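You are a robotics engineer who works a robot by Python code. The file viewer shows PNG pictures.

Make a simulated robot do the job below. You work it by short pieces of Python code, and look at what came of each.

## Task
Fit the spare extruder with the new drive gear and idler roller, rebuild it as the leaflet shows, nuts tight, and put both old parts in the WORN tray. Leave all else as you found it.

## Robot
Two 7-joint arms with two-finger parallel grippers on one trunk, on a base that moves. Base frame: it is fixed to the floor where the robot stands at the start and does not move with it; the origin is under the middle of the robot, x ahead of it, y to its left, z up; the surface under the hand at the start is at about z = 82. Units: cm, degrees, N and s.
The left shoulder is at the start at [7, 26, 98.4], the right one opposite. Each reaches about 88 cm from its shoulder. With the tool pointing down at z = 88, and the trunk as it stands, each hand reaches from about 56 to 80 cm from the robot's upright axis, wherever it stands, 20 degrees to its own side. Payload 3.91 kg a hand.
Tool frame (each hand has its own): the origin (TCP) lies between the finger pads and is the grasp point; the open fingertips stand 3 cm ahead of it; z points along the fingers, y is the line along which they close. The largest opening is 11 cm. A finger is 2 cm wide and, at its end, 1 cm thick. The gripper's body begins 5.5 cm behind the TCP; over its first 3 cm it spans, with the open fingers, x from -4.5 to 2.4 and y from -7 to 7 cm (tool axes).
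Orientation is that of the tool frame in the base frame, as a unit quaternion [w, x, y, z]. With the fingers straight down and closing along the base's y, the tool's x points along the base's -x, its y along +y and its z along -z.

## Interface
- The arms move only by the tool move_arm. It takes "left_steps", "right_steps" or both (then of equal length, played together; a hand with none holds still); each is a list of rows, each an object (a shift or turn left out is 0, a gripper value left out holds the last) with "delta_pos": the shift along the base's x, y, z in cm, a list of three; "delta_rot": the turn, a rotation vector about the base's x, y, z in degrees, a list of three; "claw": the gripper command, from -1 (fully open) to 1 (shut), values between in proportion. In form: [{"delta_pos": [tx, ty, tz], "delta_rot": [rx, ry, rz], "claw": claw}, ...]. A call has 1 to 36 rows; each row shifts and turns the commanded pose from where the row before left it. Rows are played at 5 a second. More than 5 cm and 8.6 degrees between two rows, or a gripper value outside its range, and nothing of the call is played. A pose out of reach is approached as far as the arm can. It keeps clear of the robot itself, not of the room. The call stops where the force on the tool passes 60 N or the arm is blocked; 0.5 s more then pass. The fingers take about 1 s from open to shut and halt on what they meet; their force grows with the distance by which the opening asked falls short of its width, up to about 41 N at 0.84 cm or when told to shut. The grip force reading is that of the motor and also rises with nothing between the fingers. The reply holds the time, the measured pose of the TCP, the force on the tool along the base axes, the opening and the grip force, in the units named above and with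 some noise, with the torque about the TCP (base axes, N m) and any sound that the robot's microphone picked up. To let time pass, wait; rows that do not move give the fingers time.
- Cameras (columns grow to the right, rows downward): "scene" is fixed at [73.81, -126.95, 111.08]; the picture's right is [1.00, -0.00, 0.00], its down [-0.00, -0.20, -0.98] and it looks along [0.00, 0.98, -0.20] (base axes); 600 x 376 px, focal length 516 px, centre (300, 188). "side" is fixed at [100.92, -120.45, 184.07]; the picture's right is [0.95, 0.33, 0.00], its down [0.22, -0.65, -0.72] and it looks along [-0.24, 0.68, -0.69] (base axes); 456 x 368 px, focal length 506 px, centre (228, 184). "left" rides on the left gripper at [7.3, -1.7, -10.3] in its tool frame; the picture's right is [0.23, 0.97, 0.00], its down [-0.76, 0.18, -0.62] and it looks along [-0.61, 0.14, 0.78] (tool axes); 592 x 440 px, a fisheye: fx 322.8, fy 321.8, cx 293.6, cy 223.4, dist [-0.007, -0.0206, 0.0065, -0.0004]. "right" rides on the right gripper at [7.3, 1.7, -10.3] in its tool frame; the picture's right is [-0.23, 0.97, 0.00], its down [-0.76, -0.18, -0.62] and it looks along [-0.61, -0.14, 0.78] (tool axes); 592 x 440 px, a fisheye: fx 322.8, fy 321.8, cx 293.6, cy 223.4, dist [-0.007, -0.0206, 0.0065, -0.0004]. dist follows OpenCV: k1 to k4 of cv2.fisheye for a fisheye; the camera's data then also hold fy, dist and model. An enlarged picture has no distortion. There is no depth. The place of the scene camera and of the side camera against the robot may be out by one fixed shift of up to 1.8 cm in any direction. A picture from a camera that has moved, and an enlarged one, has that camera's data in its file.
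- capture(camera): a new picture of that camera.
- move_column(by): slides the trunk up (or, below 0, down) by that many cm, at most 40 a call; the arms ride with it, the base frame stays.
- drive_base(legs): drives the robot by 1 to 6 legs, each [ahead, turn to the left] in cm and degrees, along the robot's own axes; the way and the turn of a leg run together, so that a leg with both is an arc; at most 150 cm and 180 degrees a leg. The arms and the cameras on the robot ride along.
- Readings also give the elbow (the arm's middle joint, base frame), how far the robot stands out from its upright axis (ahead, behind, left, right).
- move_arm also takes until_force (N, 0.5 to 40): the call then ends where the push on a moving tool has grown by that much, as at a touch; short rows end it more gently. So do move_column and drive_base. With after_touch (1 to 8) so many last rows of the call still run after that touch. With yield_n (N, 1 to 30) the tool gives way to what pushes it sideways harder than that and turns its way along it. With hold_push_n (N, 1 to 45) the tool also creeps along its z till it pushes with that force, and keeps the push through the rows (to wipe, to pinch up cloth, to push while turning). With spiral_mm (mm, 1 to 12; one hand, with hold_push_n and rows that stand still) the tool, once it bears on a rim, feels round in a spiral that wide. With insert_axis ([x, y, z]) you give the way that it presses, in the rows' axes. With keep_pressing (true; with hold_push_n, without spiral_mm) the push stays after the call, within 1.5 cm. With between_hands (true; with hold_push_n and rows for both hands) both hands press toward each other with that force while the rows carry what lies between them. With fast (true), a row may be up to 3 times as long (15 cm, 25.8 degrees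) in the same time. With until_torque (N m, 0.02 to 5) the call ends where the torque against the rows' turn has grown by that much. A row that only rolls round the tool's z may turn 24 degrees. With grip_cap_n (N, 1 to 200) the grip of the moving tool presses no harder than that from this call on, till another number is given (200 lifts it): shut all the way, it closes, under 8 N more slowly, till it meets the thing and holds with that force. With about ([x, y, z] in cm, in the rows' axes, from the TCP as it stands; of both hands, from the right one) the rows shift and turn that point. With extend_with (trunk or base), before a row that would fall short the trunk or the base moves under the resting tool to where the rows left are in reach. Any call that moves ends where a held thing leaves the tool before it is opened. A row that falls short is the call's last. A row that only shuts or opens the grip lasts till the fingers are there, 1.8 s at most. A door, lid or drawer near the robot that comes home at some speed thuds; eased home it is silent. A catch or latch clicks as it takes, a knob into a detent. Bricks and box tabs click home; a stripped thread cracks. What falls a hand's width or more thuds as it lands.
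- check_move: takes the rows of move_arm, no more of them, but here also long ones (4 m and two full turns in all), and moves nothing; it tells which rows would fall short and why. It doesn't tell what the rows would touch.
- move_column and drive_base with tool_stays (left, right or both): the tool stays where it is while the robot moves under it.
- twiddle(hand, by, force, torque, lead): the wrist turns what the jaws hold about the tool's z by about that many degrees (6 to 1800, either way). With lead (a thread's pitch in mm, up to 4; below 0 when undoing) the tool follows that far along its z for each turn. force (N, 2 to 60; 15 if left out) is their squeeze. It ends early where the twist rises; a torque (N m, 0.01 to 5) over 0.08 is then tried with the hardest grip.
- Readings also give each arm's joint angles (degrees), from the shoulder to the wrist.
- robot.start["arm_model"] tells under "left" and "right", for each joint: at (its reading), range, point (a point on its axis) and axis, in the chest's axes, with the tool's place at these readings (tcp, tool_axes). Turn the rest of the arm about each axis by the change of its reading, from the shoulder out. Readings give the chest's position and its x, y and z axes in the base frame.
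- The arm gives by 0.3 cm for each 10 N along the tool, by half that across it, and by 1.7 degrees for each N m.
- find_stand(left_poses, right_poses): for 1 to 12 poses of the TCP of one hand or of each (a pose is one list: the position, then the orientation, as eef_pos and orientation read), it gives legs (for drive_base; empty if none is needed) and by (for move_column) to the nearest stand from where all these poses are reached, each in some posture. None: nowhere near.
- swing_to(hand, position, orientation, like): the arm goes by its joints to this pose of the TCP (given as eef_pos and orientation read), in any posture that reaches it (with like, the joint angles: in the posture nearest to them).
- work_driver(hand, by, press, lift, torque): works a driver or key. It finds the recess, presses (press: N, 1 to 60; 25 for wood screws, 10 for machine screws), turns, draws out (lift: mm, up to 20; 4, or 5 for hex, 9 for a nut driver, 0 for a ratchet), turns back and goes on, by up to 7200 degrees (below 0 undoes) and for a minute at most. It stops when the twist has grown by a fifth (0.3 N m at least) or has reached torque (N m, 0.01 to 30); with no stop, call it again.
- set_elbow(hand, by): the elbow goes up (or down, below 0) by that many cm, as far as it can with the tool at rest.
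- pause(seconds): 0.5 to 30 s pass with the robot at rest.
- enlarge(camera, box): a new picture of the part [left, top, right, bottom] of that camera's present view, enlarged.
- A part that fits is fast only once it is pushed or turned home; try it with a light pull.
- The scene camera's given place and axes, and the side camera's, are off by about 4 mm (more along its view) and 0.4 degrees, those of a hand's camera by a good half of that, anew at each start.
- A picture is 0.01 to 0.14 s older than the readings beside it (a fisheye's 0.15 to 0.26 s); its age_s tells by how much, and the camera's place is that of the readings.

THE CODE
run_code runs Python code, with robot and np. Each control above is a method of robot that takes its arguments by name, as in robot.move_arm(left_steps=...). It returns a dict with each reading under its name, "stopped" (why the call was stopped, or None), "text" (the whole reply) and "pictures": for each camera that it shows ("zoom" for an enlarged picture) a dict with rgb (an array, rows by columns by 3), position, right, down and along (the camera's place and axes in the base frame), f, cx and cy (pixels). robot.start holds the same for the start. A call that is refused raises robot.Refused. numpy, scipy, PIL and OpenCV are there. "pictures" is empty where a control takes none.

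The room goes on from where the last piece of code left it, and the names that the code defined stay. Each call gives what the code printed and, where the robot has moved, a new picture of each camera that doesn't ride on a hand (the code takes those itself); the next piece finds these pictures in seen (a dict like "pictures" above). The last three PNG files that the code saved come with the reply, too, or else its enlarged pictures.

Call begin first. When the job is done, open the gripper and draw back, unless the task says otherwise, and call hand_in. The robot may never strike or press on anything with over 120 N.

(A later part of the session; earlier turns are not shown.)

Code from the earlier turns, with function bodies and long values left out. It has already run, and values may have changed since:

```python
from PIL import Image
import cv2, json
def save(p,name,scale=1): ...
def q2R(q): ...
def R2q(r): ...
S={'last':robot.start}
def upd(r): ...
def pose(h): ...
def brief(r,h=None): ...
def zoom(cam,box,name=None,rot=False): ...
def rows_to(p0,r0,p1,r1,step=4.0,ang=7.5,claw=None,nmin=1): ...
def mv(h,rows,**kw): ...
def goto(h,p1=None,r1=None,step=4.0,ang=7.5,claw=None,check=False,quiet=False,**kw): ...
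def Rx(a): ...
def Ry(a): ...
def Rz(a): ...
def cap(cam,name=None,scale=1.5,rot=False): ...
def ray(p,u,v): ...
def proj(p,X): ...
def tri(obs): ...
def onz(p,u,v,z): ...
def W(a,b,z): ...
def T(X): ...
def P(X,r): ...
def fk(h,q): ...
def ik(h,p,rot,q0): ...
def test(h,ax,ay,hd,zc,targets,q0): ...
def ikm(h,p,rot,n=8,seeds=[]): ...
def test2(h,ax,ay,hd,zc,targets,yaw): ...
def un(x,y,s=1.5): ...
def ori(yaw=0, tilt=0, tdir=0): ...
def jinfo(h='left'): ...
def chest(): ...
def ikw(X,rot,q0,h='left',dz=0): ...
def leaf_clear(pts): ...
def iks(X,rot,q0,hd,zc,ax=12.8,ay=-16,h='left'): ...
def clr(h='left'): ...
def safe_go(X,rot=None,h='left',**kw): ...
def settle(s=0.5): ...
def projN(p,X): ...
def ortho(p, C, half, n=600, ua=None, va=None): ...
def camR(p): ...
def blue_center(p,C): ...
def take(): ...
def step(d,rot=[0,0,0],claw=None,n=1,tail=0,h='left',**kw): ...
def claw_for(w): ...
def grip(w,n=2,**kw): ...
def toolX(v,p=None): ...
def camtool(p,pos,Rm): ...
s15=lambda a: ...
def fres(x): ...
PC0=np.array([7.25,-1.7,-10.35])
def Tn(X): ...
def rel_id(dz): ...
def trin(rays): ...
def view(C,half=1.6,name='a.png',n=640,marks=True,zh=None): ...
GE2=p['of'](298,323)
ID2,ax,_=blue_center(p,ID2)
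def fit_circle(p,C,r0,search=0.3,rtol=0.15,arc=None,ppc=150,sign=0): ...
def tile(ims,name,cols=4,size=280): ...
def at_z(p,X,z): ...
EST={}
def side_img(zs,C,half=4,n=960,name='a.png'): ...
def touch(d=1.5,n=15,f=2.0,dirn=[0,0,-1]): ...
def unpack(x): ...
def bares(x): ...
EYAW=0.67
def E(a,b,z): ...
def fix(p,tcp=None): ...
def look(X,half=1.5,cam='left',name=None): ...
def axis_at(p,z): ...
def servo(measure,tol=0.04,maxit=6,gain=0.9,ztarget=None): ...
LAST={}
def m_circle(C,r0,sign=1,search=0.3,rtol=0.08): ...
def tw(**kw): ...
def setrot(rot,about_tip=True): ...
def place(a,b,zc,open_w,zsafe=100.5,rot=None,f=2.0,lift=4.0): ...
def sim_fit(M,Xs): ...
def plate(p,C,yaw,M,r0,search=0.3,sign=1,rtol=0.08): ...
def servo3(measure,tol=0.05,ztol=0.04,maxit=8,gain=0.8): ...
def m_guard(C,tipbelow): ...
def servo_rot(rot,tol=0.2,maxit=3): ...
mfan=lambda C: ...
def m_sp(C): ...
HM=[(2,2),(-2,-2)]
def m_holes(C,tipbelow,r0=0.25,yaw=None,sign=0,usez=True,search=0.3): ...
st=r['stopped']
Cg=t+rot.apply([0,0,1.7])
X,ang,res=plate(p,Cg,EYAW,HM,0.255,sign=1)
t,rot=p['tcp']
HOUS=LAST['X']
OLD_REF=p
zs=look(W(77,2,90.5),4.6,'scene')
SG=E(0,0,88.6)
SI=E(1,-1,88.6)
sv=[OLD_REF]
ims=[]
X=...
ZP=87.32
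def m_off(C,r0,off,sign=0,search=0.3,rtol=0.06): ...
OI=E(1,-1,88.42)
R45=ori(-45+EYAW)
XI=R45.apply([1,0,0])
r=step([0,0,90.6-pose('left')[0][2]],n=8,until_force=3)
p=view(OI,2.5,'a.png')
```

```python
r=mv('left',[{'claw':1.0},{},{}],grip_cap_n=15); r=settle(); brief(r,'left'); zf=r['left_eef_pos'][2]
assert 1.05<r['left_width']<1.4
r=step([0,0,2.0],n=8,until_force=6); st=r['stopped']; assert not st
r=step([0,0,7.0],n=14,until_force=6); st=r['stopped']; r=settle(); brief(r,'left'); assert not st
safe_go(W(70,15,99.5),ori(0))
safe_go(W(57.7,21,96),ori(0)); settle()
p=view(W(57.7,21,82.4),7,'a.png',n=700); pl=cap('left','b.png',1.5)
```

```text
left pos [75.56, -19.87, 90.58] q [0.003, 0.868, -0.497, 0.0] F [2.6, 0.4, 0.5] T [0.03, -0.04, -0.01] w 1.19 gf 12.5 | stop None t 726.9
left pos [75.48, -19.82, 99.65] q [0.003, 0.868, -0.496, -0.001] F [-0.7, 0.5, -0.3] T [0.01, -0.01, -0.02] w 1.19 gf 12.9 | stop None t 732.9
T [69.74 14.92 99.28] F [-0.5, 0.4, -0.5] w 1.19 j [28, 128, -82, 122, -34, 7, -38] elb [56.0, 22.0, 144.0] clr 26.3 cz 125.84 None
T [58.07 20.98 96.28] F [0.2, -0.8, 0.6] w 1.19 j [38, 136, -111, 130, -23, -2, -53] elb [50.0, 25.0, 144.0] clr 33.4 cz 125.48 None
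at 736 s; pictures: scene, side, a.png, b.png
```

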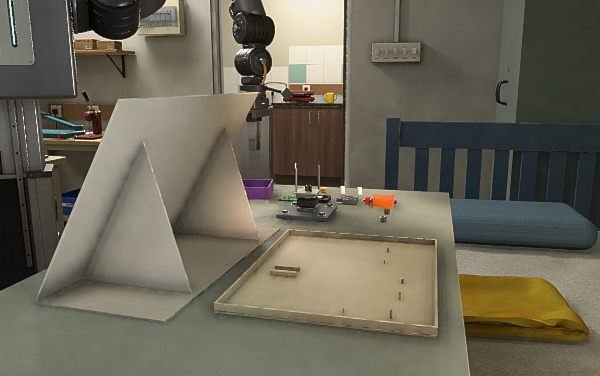

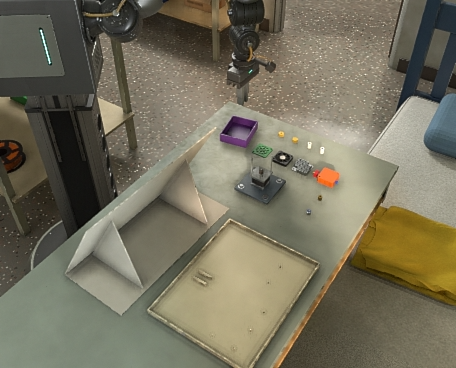

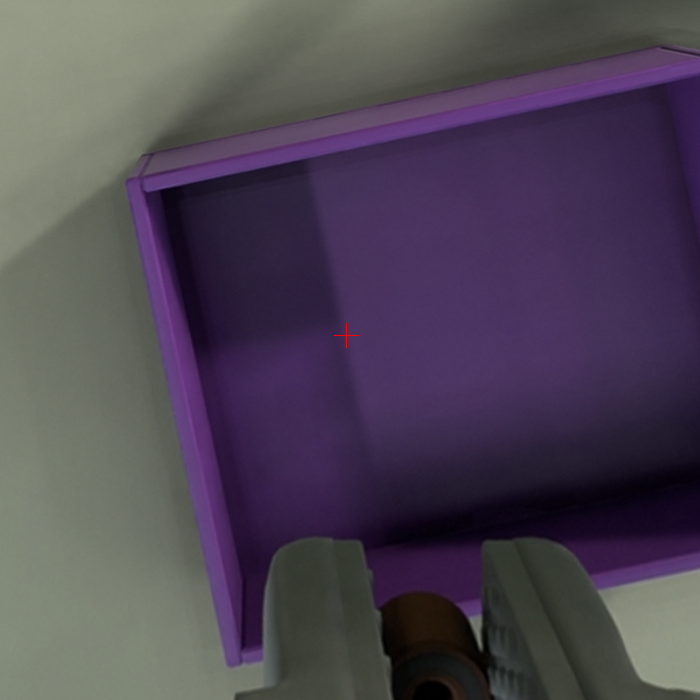

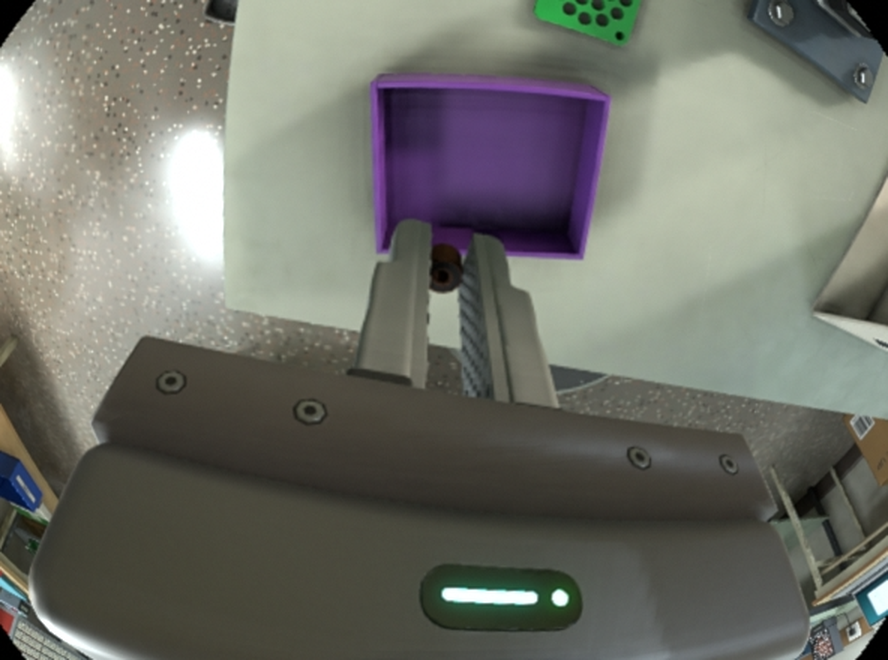

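```python
tp=place(57.0,18.7,85.6,2.4,zsafe=94,rot=ori(11),lift=5)
p=view(W(58.4,19,82.4),7,'a.png',n=700)
safe_go(W(60,19,100)); grip(1.9)
safe_go(E(-0.45,0,99),ori(EYAW)); settle()
OG=E(0,0,88.52)
servo(m_off(OG,0.31,0.45,sign=1),tol=0.1)
step([0,0,96.8-pose('left')[0][2]],n=4,until_force=3)
print(servo_rot(ori(EYAW)))
servo(m_off(OG,0.31,0.45,sign=1),tol=0.08)
p=view(E(0,0,93.5),3.5,'b.png')
```

```text
T [56.95 18.83 96.28] F [-0.1, -0.4, 0.0] w 1.19 j [38, 135, -110, 135, -23, -7, -39] elb [50.0, 25.0, 145.0] clr 31.7 cz 125.48 None
T [56.95 18.83 86.72] F [-0.9, 0.2, 0.3] w 1.19 j [50, 121, -128, 126, -16, -16, -42] elb [55.0, 27.0, 136.0] clr 29.8 cz 125.77 None
STOP: stopped in row 8 (left hand): the force on the tool changed by as much as was asked; the commanded pose now lies on the row's line, as far along as the tool got
left pos [59.96, 2.95, 85.46] q [0.002, 0.999, -0.039, 0.0] F [0.4, 0.6, 0.6] T [0.01, -0.04, -0.02] w 1.19 gf 12.8 | stop None t 741.0
T [59.99 19.12 99.93] F [0.0, 0.2, -0.2] w 2.41 j [34, 138, -101, 132, -26, 2, -37] elb [50.0, 23.0, 147.0] clr 32.1 cz 125.91 None
T [76.47  2.26 98.92] F [0.1, -0.5, -0.5] w 2.08 j [12, 115, -46, 118, -50, 7, -19] elb [65.0, 17.0, 140.0] clr 15.8 cz 125.91 None
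   err [-0.025 -0.324  0.   ]
   err [-0.048  0.1    0.   ]
   err [0.099 0.027 0.   ]
   err [0.083 0.039 0.   ]
[0.128 0.099 0.075]
   err [-0.035  0.247  0.   ]
   err [-0.006  0.049  0.   ]
at 757 s; pictures: scene, side, a.png, b.png
```

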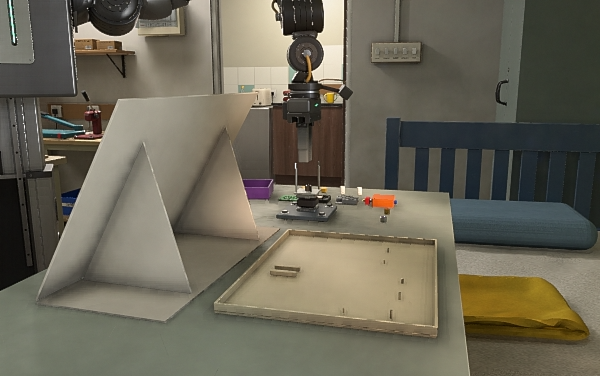

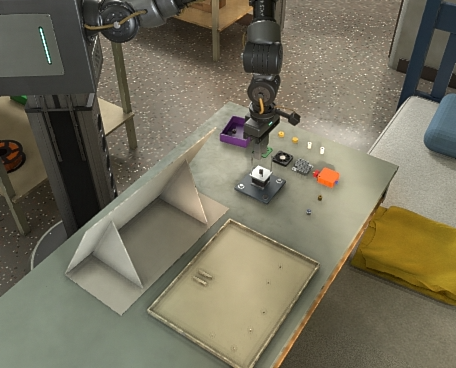

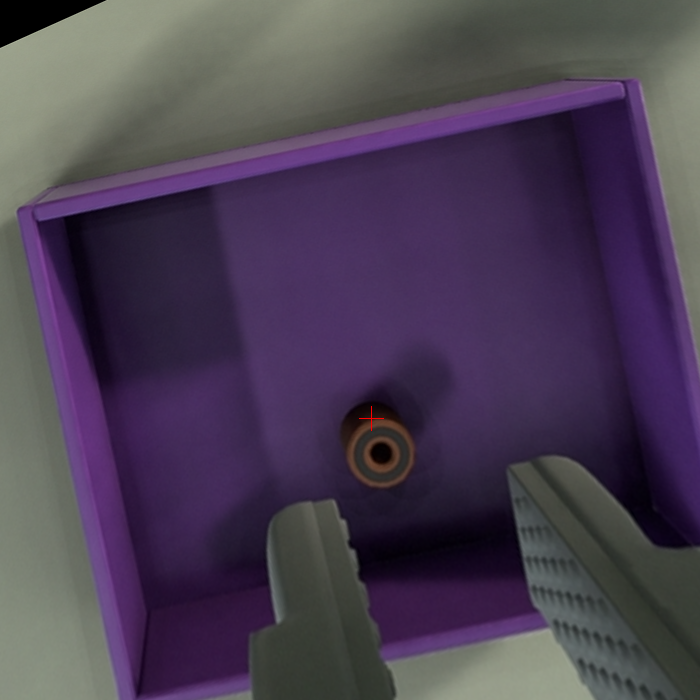

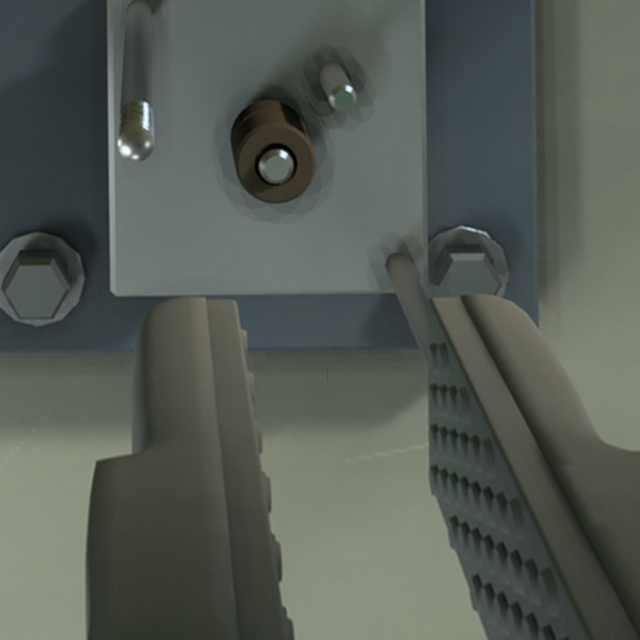

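```python
step(W(0.08,0,0))
r=step([0,0,92.6-pose('left')[0][2]],n=14,until_force=3); assert not r['stopped']
servo(m_off(OG,0.31,0.4,sign=1),tol=0.07)
r=step([0,0,90.65-pose('left')[0][2]],n=8,until_force=3); assert not r['stopped']
e=servo(m_off(OG,0.31,0.4,sign=1),tol=0.07,ztarget=90.65); brief(S['last'],'left')
p=view(OG,2.5,'a.png'); zs=look(W(77,0,91),4,'scene','b.png')
```

```text
err [0.08  0.033 0.   ]
   err [-0.06   0.003  0.   ]
   err [-0.059 -0.03  -0.02 ]
left pos [74.26, -18.34, 90.67] q [0.001, 0.992, -0.128, 0.001] F [-0.5, 0.1, 0.0] T [-0.01, 0.01, 0.0] w 1.87 gf 0.0 | stop None t 765.0
at 765 s; pictures: scene, side, a.png, b.png
```

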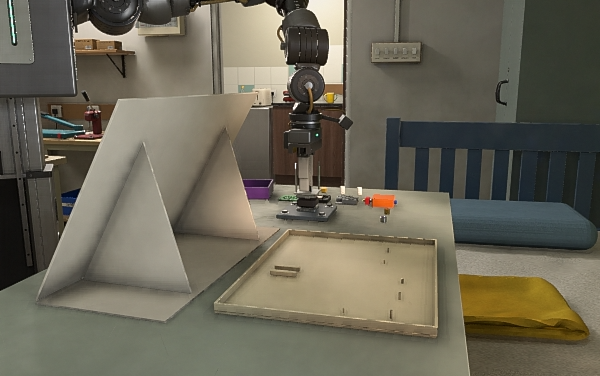

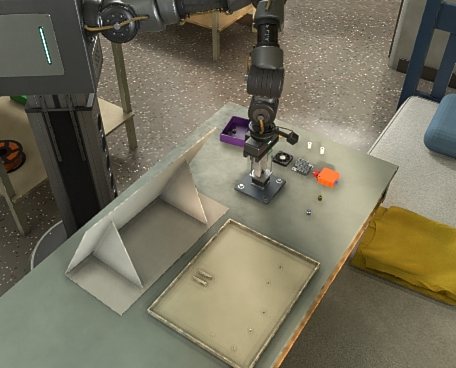

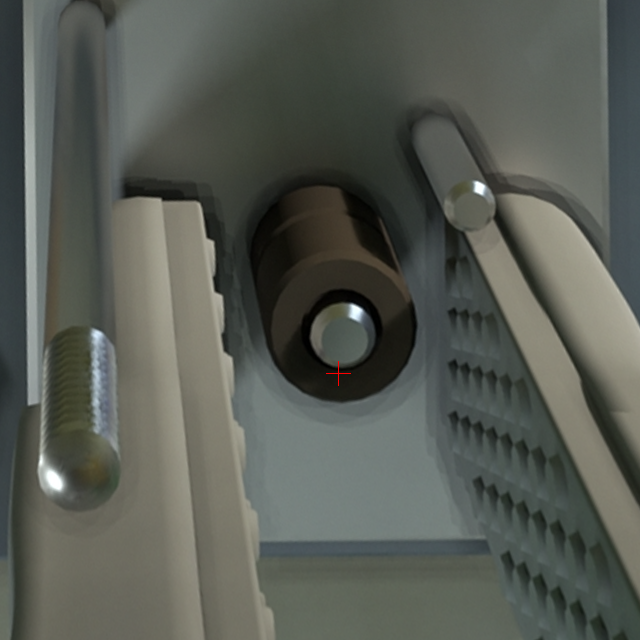

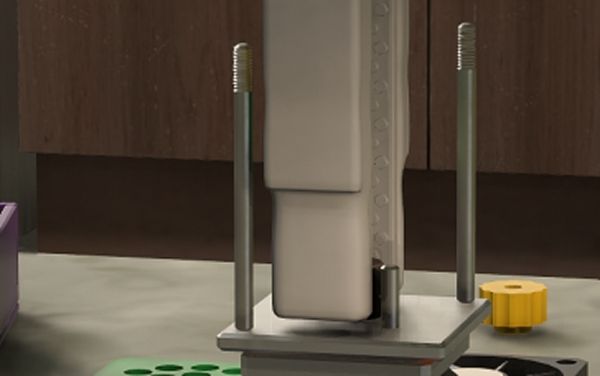

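```python
r=mv('left',[{'claw':1.0},{},{}],grip_cap_n=15); r=settle(); brief(r,'left'); zf=r['left_eef_pos'][2]
assert 0.95<r['left_width']<1.3
r=step([0,0,2.0],n=8,until_force=6); st=r['stopped']; assert not st
r=step([0,0,7.0],n=14,until_force=6); st=r['stopped']; r=settle(); brief(r,'left'); assert not st
pS=view(E(0,0,88.65),3.0,'b.png')
safe_go(W(70,15,99.5),ori(0))
tp=place(59.5,19.2,85.6,2.3,zsafe=96,rot=ori(11),lift=6)
p=view(W(58.4,19,82.4),7,'a.png',n=700)
```

```text
left pos [74.3, -18.35, 90.63] q [0.001, 0.992, -0.128, 0.0] F [-0.1, 0.4, -0.3] T [0.0, -0.01, -0.02] w 1.11 gf 15.8 | stop None t 766.9
left pos [74.26, -18.19, 99.62] q [0.0, 0.992, -0.129, 0.0] F [0.6, -0.3, 0.5] T [-0.03, -0.02, 0.0] w 1.11 gf 15.3 | stop None t 772.8
T [70.24 14.84 99.53] F [-0.8, -0.1, -0.4] w 1.11 j [25, 129, -82, 122, -32, 8, -37] elb [57.0, 21.0, 145.0] clr 26.4 cz 125.86 None
T [59.56 19.03 99.48] F [-0.2, 0.0, 0.2] w 1.11 j [34, 138, -102, 133, -26, 1, -37] elb [50.0, 23.0, 147.0] clr 32.1 cz 125.63 None
T [59.57 19.43 86.49] F [0.4, 0.2, 0.3] w 1.11 j [47, 119, -124, 123, -16, -12, -41] elb [56.0, 26.0, 136.0] clr 30.0 cz 125.87 None
STOP: stopped in row 10 (left hand): the force on the tool changed by as much as was asked; the commanded pose now lies on the row's line, as far along as the tool got
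left pos [62.36, 3.21, 85.48] q [0.001, 0.999, -0.04, 0.003] F [0.3, -0.6, 0.1] T [0.02, 0.03, -0.02] w 1.11 gf 15.7 | stop None t 779.6
at 783 s; pictures: scene, side, b.png, a.png
```

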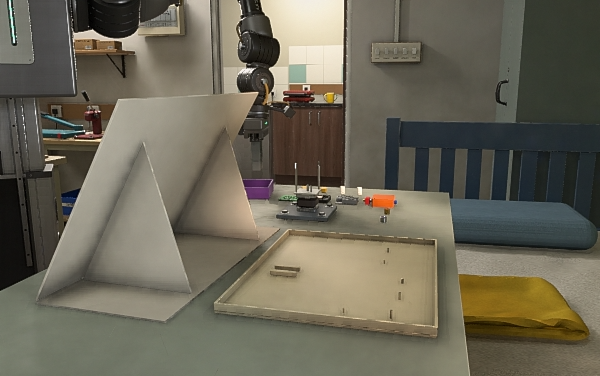

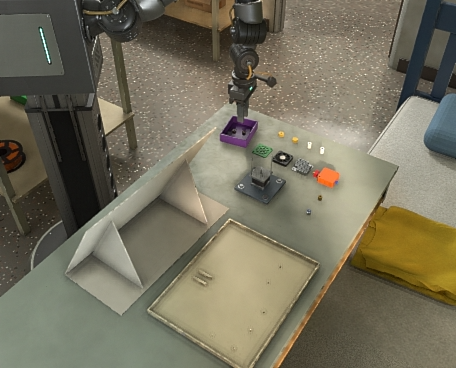

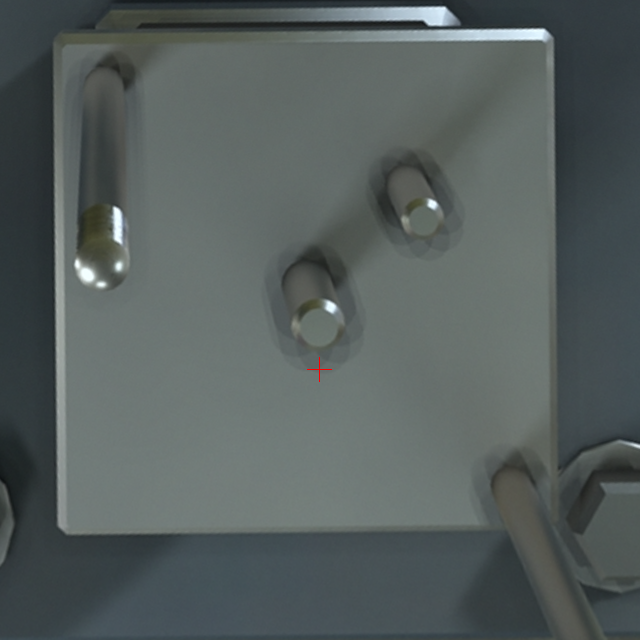

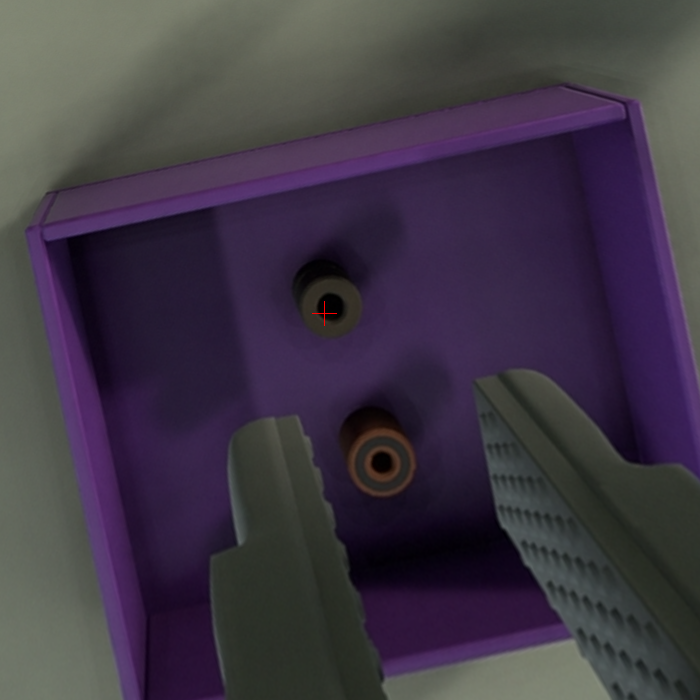

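```python
safe_go(W(62,19,100)); safe_go(W(90,12,99),ori(EYAW))
GE2[2]=83.2
safe_go(GE2+W(-0.4,0,5.0),ori(EYAW))
servo(m_off(GE2,0.265,0.4,sign=0,search=0.45),tol=0.1); i1=LAST['im']
r=step([0,0,85.35-pose('left')[0][2]],n=8,until_force=3)
print(servo_rot(ori(EYAW),tol=0.15))
e=servo(m_off(GE2,0.265,0.4,sign=0),tol=0.06,ztarget=85.35); brief(S['last'],'left'); print(LAST['r'])
tile([i1,LAST['im']],'a.png',2,350)
```

```text
T [62.06 18.91 99.79] F [-0.4, -1.3, -0.2] w 2.34 j [33, 136, -98, 130, -27, 3, -35] elb [51.0, 23.0, 147.0] clr 31.4 cz 125.9 None
T [90.26 12.34 99.13] F [-0.2, 0.6, -0.2] w 2.34 j [-2, 109, -40, 77, -52, 28, -48] elb [68.0, 15.0, 136.0] clr 30.2 cz 125.91 None
T [93.05  6.92 88.18] F [-0.6, 0.4, -0.1] w 2.34 j [-55, 106, 0, 67, -38, 27, -38] elb [72.0, 9.0, 129.0] clr 23.0 cz 125.4 None
   err [0.04  0.382 0.   ]
   err [-0.046 -0.037  0.   ]
[ 0.128  0.099 -0.039]
   err [ 0.048 -0.173 -0.11 ]
   err [ 0.015 -0.02  -0.04 ]
left pos [91.8, -17.65, 85.39] q [0.001, 0.992, -0.127, 0.001] F [-0.1, -0.1, 0.1] T [0.02, 0.0, 0.0] w 2.34 gf 0.0 | stop None t 794.0
0.2657872146118721
at 794 s; pictures: scene, side, a.png
```

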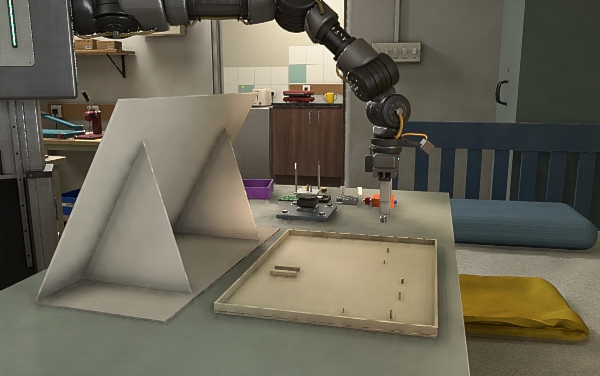

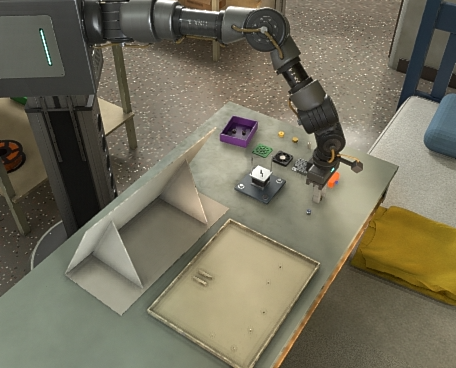

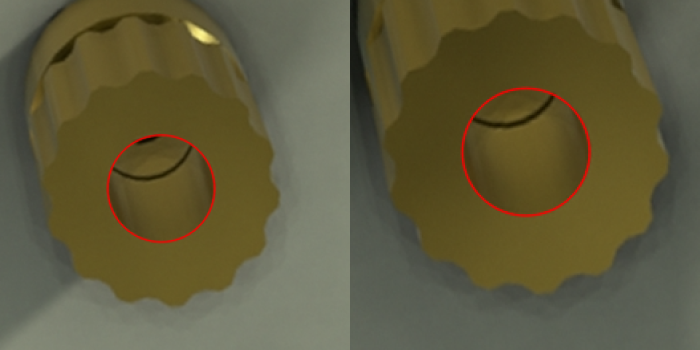

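```python
def zread(n=1):
    p=robot.capture(camera='left')['pictures']['left']; t,rot=pose('left')
    return 0.5*(t[2]+(np.array(p['position'])-rot.apply(PC0))[2])
z0=zread()
r=mv('left',[{'claw':1.0},{},{}],grip_cap_n=25); r=settle(); brief(r,'left'); zf=0.5*(z0+zread()); print(z0,zf)
r=step([0,0,4.0],n=8); settle()
def inhand(zt,r0,sign=0,x0=0,search=0.3,rtol=0.06):
    t,rot=pose('left'); C=t+rot.apply([x0,0,zt]); p=look(C,1.6); t,rot=p['tcp']; C=t+rot.apply([x0,0,zt])
    X,rr,im=fit_circle(p,C,r0,search,rtol=rtol,sign=sign); LAST['im']=im
    return rot.inv().apply(X-t),rr
HZ=zf-83.2
hp,rr=inhand(HZ,0.265,x0=0.4); print(hp,rr); i1=LAST['im']
safe_go(W(90,7,99)); safe_go(E(-0.4,0,98),ori(EYAW)); print(servo_rot(ori(EYAW),tol=0.15))
SGt=E(0,0,88.61); SIt=SGt+W(0.999,-0.975,0)
def m_shaft(hp,Ct,ref=None,r0=0.25,sign=0,search=0.3):
    # error = shaft position - held bore position (horizontal)
    def m():
        Cr=Ct if ref is None else ref
        p=look(Cr,1.6); X,rr,im=fit_circle(p,Cr,r0,search,rtol=0.05,sign=sign); LAST['im']=im; LAST['r']=rr; LAST['p']=p
        t,rot=p['tcp']; return X+(Ct-Cr)-(t+rot.apply(hp))
    return m
e1=m_shaft(hp,SGt)(); i2=LAST['im']; e2=m_shaft(hp,SGt,SIt,0.2)(); i3=LAST['im']; print(Tn(e1),Tn(e2))
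tile([i1,i2,i3],'a.png',3,330)
```

```text
left pos [91.82, -17.66, 85.36] q [0.001, 0.992, -0.127, 0.0] F [0.0, 0.4, 0.7] T [0.03, -0.01, 0.01] w 1.09 gf 24.1 | stop None t 795.9
85.43337974095051 85.42207779521786
[ 0.274 -0.229  2.222] 0.24242511415525111
T [90.04  6.97 98.6 ] F [0.5, -0.2, -1.3] w 1.09 j [-10, 109, -28, 81, -54, 24, -42] elb [69.0, 13.0, 136.0] clr 26.9 cz 125.51 None
T [76.52  2.15 98.05] F [0.3, 0.3, 0.1] w 1.09 j [11, 115, -47, 118, -49, 7, -19] elb [65.0, 17.0, 140.0] clr 15.5 cz 125.52 None
[ 0.128  0.099 -0.039]
[ 0.103 -0.47  -7.277] [ 0.1   -0.471 -7.277]
at 802 s; pictures: scene, side, a.png
```

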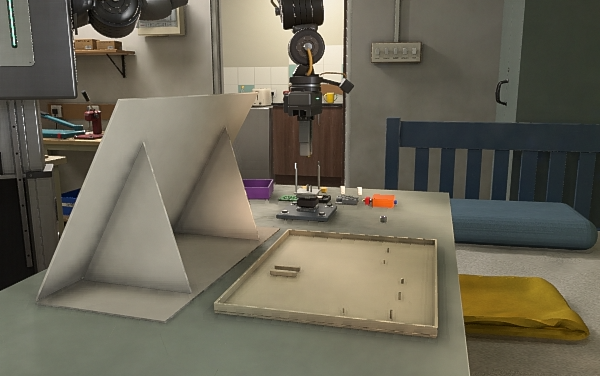

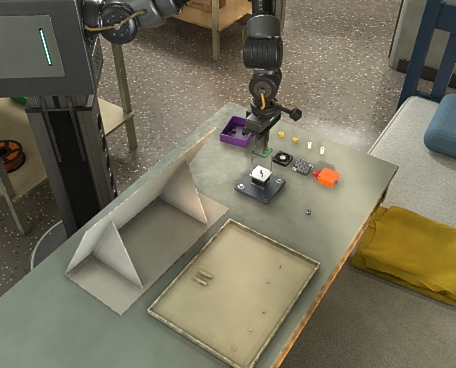

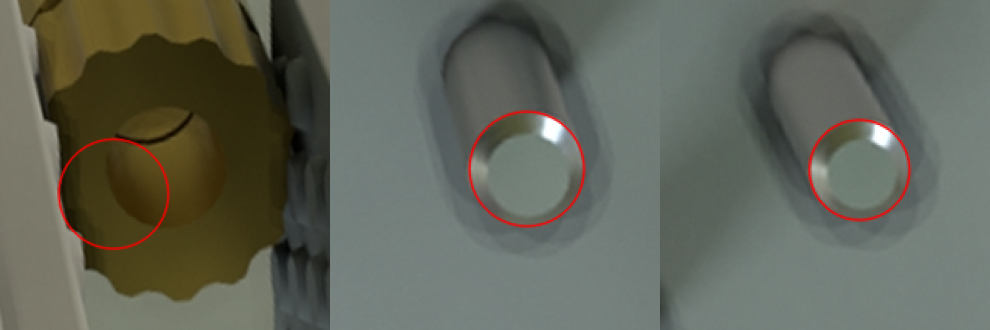

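```python
hp,rr=inhand(HZ,0.265,sign=-1,x0=0.4,search=0.1,rtol=0.03); print(hp,rr); i1=LAST['im']
assert abs(hp[1])<0.06
mG=m_shaft(hp,SGt,SIt,0.2,search=0.25)
servo(m_shaft(hp,SGt,search=0.35),tol=0.1)
zentry=88.67+1.2+HZ   # TCP height at which gear bottom is level with the shaft top
r=step([0,0,zentry+0.35-pose('left')[0][2]],n=16,until_force=3); assert not r['stopped']
print(servo_rot(ori(EYAW),tol=0.2))
e=servo(mG,tol=0.035,maxit=8,gain=0.8); i2=LAST['im']; brief(S['last'],'left')
tile([i1,i2],'a.png',2,330)
zs=look(E(0,0,89),1.5,'scene','b.png')
p=view(E(0,0,88.65),2.2,'c.png')
```

```text
[ 0.296 -0.107  2.222] 0.27381121794871793
Traceback (most recent call last):
  File "code91", line 3, in <module>
    assert abs(hp[1])<0.06
           ^^^^^^^^^^^^^^^
AssertionError
at 802 s; pictures: 1024_zoom.png
```

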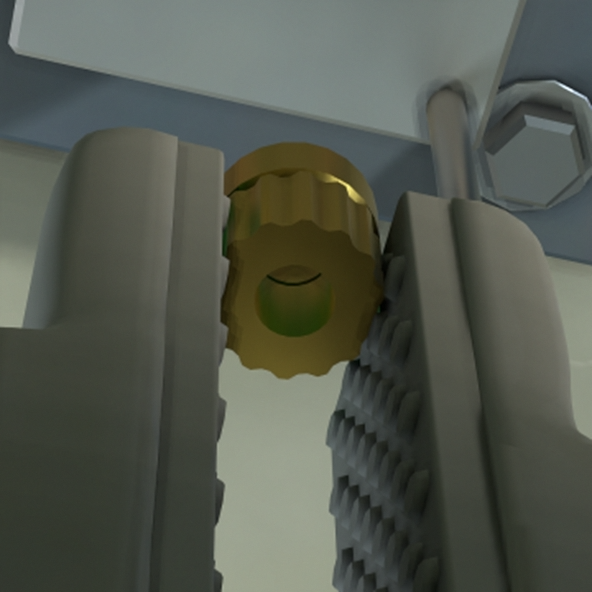

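```python
hp,rr=inhand(HZ,0.266,sign=0,x0=0.4,search=0.08,rtol=0.02); print(hp,rr)
def overlay(circles,C,half=1.2,name='a.png',n=800,gamma=0.6):
    # circles: list of (tool-frame centre, radius); drawn into the raw enlarged picture
    p=look(C,half); t,rot=p['tcp']; sc=n/p['rgb'].shape[1]
    im=cv2.resize((255*(p['rgb']/255.)**gamma).astype(np.uint8),None,fx=sc,fy=sc,interpolation=cv2.INTER_CUBIC)
    for c,rad in circles:
        for a in np.linspace(0,2*np.pi,36,endpoint=False):
            u=proj(p,t+rot.apply(np.array(c)+[rad*np.cos(a),rad*np.sin(a),0])); u=(u+0.5)*sc-0.5
            cv2.circle(im,(int(round(u[0])),int(round(u[1]))),1,(255,0,0),-1)
    Image.fromarray(im).save(name); return p
overlay([(hp,0.266),(hp,0.6),(hp+[0,0,1.2],0.6)],toolX(hp+[0,0,0.4]))
```

```text
[0.388 0.006 2.222] 0.2673642666666667
at 802 s; pictures: a.png
```

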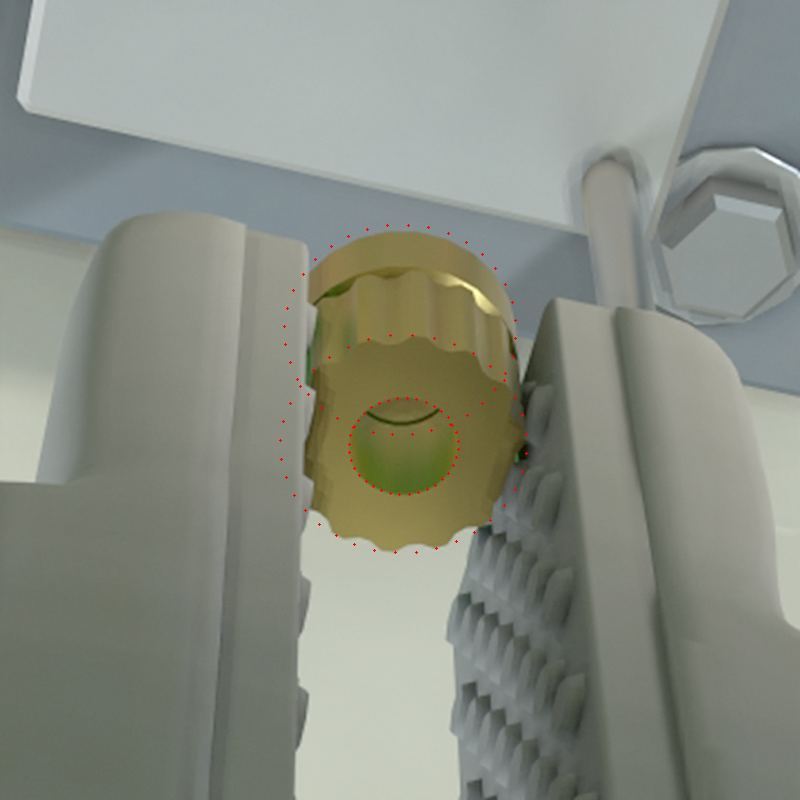

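```python
mG=m_shaft(hp,SGt,SIt,0.2,search=0.25)
servo(m_shaft(hp,SGt,search=0.35),tol=0.1)
zentry=88.67+1.2+HZ
r=step([0,0,zentry+0.35-pose('left')[0][2]],n=16,until_force=3); assert not r['stopped']
print(servo_rot(ori(EYAW),tol=0.2))
e=servo(mG,tol=0.035,maxit=8,gain=0.8); i2=LAST['im']; brief(S['last'],'left')
tile([i2],'a.png',1,330)
zs=look(E(0,0,89),1.5,'scene','b.png')
p=view(E(0,0,88.65),2.2,'c.png')
```

```text
err [-0.065 -0.247  0.   ]
   err [0.012 0.063 0.   ]
[ 0.114 -0.015 -0.039]
   err [0.066 0.074 0.   ]
   err [-0.026  0.059  0.   ]
   err [-0.013 -0.082  0.   ]
   err [0.053 0.037 0.   ]
   err [0.043 0.035 0.   ]
   err [-0.058  0.012  0.   ]
   err [ 0.094 -0.036  0.   ]
   err [-0.022 -0.066  0.   ]
   err [-0.056  0.027  0.   ]
left pos [74.43, -18.38, 92.56] q [0.001, 0.992, -0.127, 0.0] F [-0.7, 0.5, -0.3] T [-0.01, 0.01, -0.03] w 1.09 gf 23.8 | stop None t 815.4
at 815 s; pictures: scene, side, a.png, b.png, c.png
```

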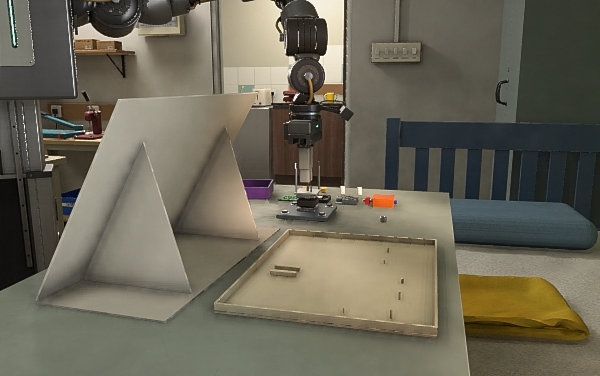

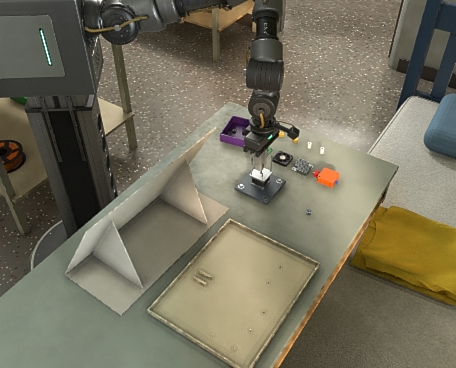

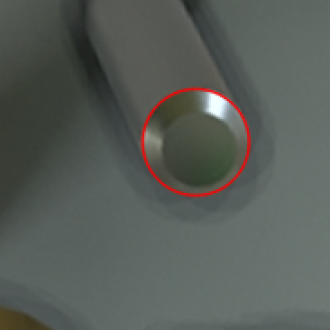

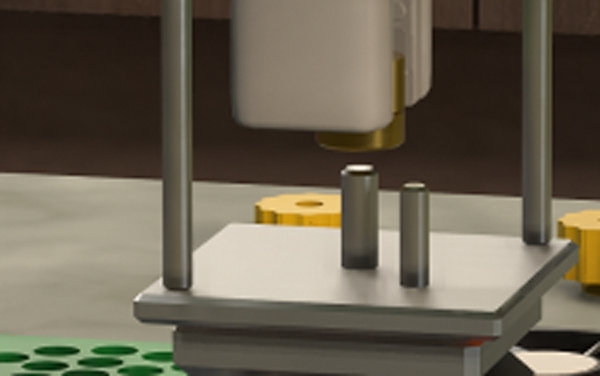

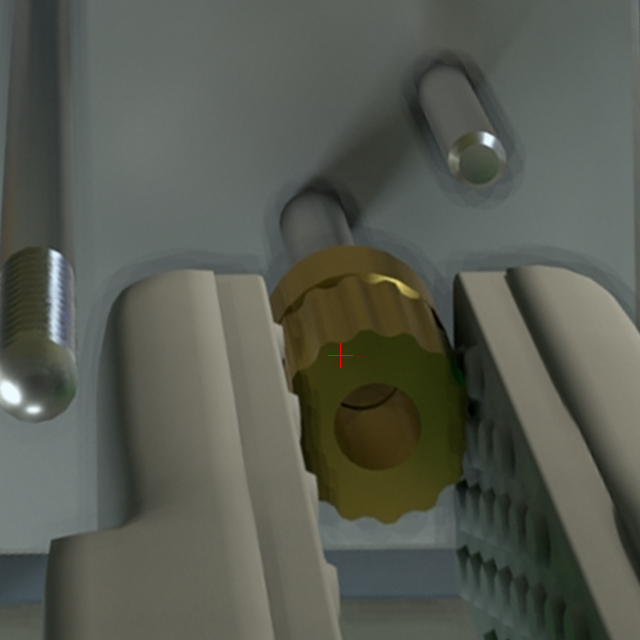

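```python
def lower(d,n,f=3.0,lat=None):
    v=np.array([0,0,-d],float)+(0 if lat is None else lat)
    r=step(v,n=n,until_force=f); st=bool(r['stopped']); r=settle()
    print('lower: z',r['left_eef_pos'][2],'T',Tn(r['left_eef_pos'])[:2],'meanF',Tn(r['left_mean force']),'stopped',st); return st
print('entry z',zentry,'seated z',ZP+1.2+HZ)
st=lower(1.0,10,3.0,W(-0.03,0.01,0))
zs=look(E(0,0,89),1.5,'scene','b.png'); print(Tn(mG()))
```

```text
entry z 92.09207779521786 seated z 90.74207779521785
lower: z 91.55 T [76.538  2.028] meanF [ 1.378  0.419 -0.19 ] stopped False
[-0.032  0.002 -0.676]
at 818 s; pictures: scene, side, b.png
```

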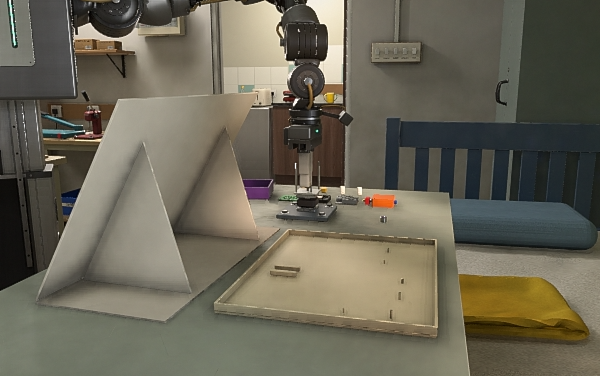

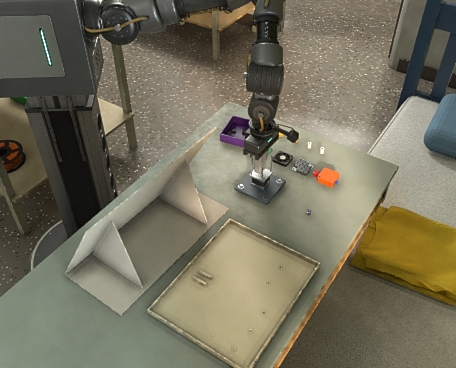

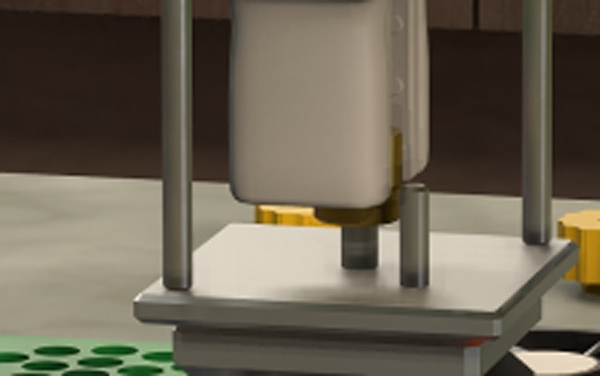

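```python
st=lower(1.3,13,5.0)
zs=look(E(0,0,89),1.5,'scene','a.png')
assert st and abs(pose('left')[0][2]-90.74)<0.2
grip(1.9); r=step([0,0,7.5],n=16,until_force=4); assert not r['stopped']; settle()
zs=look(E(0,0,89),1.5,'scene','b.png'); p=view(E(0,0,88.52),2.2,'c.png')
```

```text
STOP: stopped in row 11 (left hand): the force on the tool changed by as much as was asked; the commanded pose now lies on the row's line, as far along as the tool got
lower: z 90.87 T [76.474  1.959] meanF [-0.703  0.409  0.83 ] stopped True
at 827 s; pictures: scene, side, a.png, b.png, c.png
```

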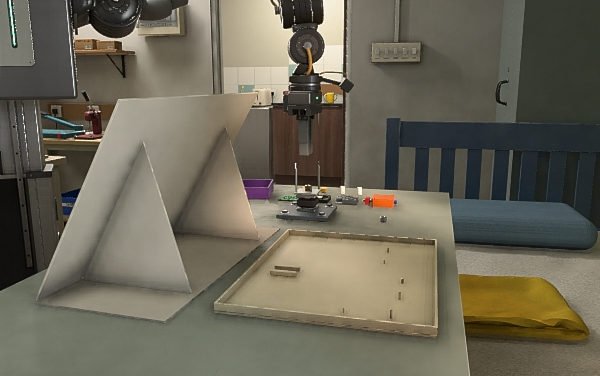

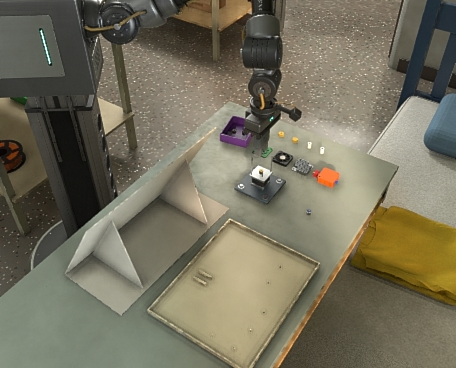

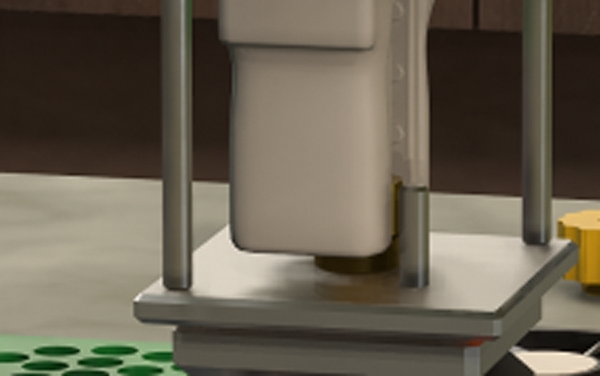

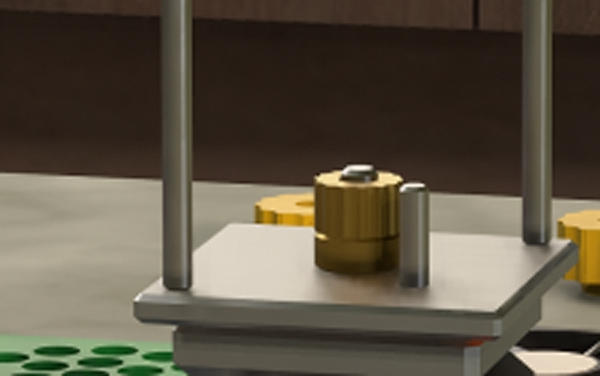

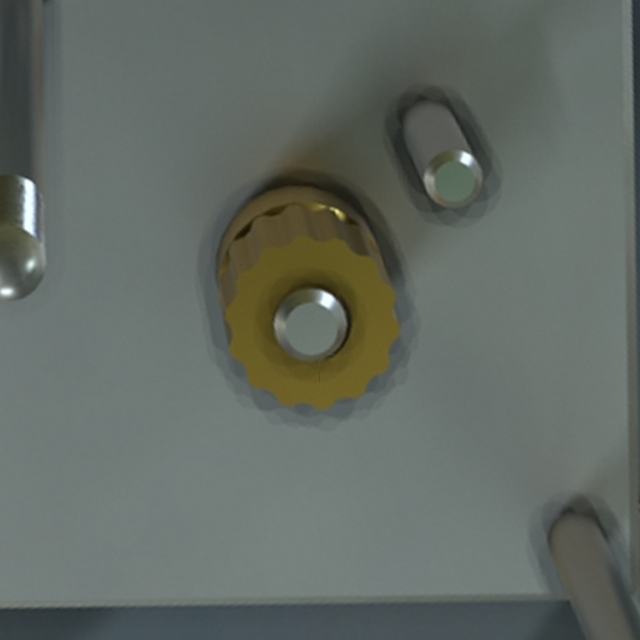

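```python
safe_go(W(90,1,99),ori(EYAW)); grip(2.5)
ID2[2]=83.1
safe_go(ID2+W(0.3,0,5.0),ori(EYAW))
servo(m_off(ID2,0.54,-0.3,sign=0,search=0.45,rtol=0.03),tol=0.1); i1=LAST['im']
r=step([0,0,85.35-pose('left')[0][2]],n=8,until_force=3)
print(servo_rot(ori(EYAW),tol=0.15))
e=servo(m_off(ID2,0.54,-0.3,sign=0,rtol=0.03),tol=0.07,ztarget=85.35); brief(S['last'],'left'); print(LAST['r']); i2=LAST['im']
assert np.linalg.norm(e)<0.2
z0=zread(); r=mv('left',[{'claw':1.0},{},{}],grip_cap_n=25); r=settle(); brief(r,'left'); zf=0.5*(z0+zread())
r=step([0,0,4.0],n=8); settle(); HZ=zf-83.1
hp,rr=inhand(HZ,0.54,x0=-0.3,search=0.12,rtol=0.02); print(hp,rr); tile([i1,i2,LAST['im']],'a.png',3,300)
overlay([(hp,0.54),(hp+[0,0,0.06],0.65),(hp+[0,0,1.04],0.65)],toolX(hp+[0,0,0.4]),name='b.png',n=640)
safe_go(W(90,1,99)); safe_go(E(1,-1,98)+0.3*XI,R45); print(servo_rot(R45,tol=0.15))
p=view(E(1.5,-1.5,83.1),6,'c.png',n=720)
```

```text
T [90.    0.77 99.08] F [0.0, 0.1, -0.1] w 1.87 j [-21, 108, -10, 84, -60, 20, -36] elb [70.0, 11.0, 135.0] clr 23.8 cz 125.41 None
T [93.92  0.27 88.14] F [0.3, 0.7, 0.0] w 2.48 j [-65, 112, 10, 68, -38, 27, -31] elb [74.0, 5.0, 129.0] clr 20.3 cz 125.42 None
   err [-0.286  0.266  0.   ]
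   err [ 0.012 -0.024  0.   ]
[0.256 0.198 0.075]
   err [ 0.401 -0.247 -0.72 ]
   err [ 0.397 -0.256 -0.72 ]
   err [ 0.395 -0.254 -0.72 ]
   err [ 0.516 -0.22  -0.65 ]
   err [ 0.454 -0.244 -0.88 ]
   err [ 0.432 -0.25  -0.88 ]
   err [ 0.432 -0.25  -0.88 ]
left pos [90.2, -23.75, 86.23] q [-0.002, 0.992, -0.128, -0.004] F [0.6, 0.4, -1.3] T [0.0, -0.04, -0.02] w 2.48 gf 0.1 | stop None t 844.9
0.5371714285714286
Traceback (most recent call last):
  File "code96", line 9, in <module>
    assert np.linalg.norm(e)<0.2
           ^^^^^^^^^^^^^^^^^^^^^
AssertionError
at 845 s; pictures: scene, side, 1107_zoom.png, 1110_zoom.png, 1113_zoom.png
```

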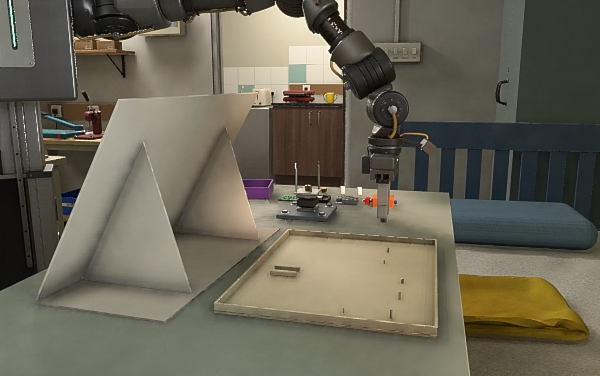

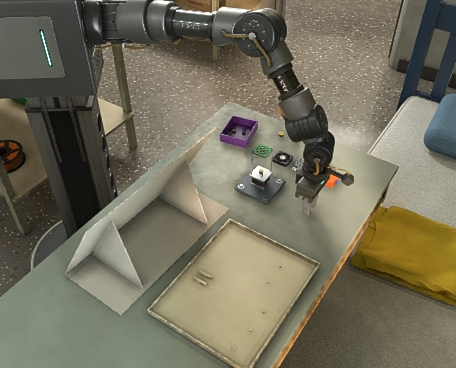

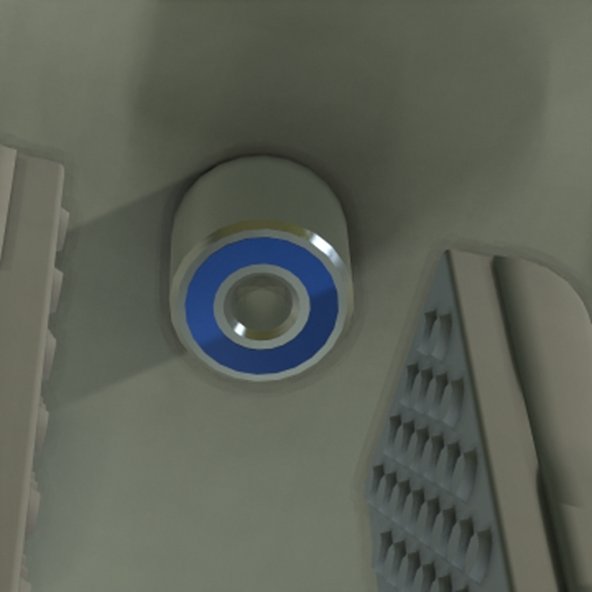

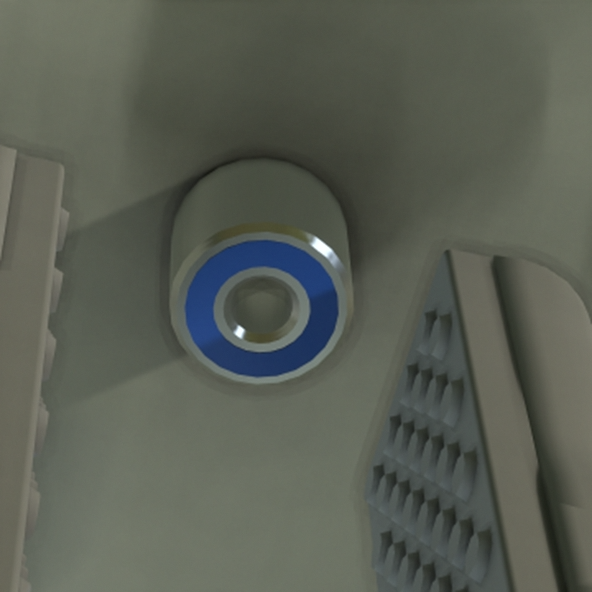

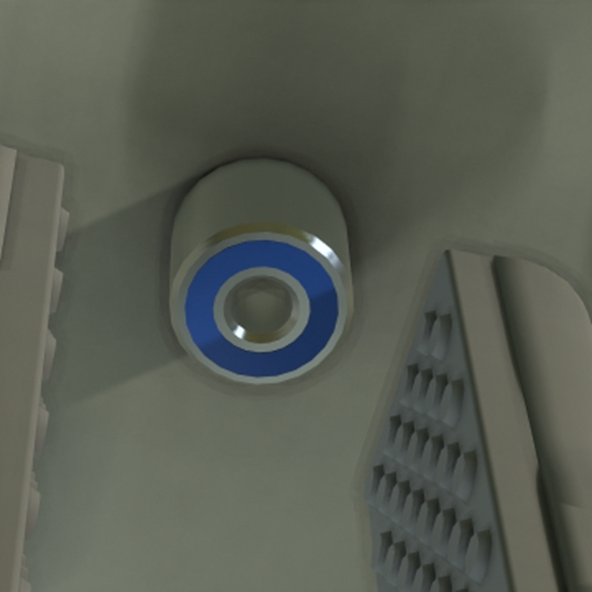

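```python
jinfo()
r=step([0,0,6],n=6); r=settle(); jinfo()
```

```text
joints [-65.5, 116.8, -4.3, 70.3, -20.6, 29.8, -19.7] elbowT [ 74.23   2.29 129.57] chest z 125.2 TCP T [93.27  0.89 86.23]
  joints [-49.5, 118.1, -13.4, 75.2, -26.9, 31.8, -22.2] elbowT [ 73.51   3.36 134.34] chest z 125.2 TCP T [93.28  0.83 92.34]
at 847 s; pictures: scene, side
```

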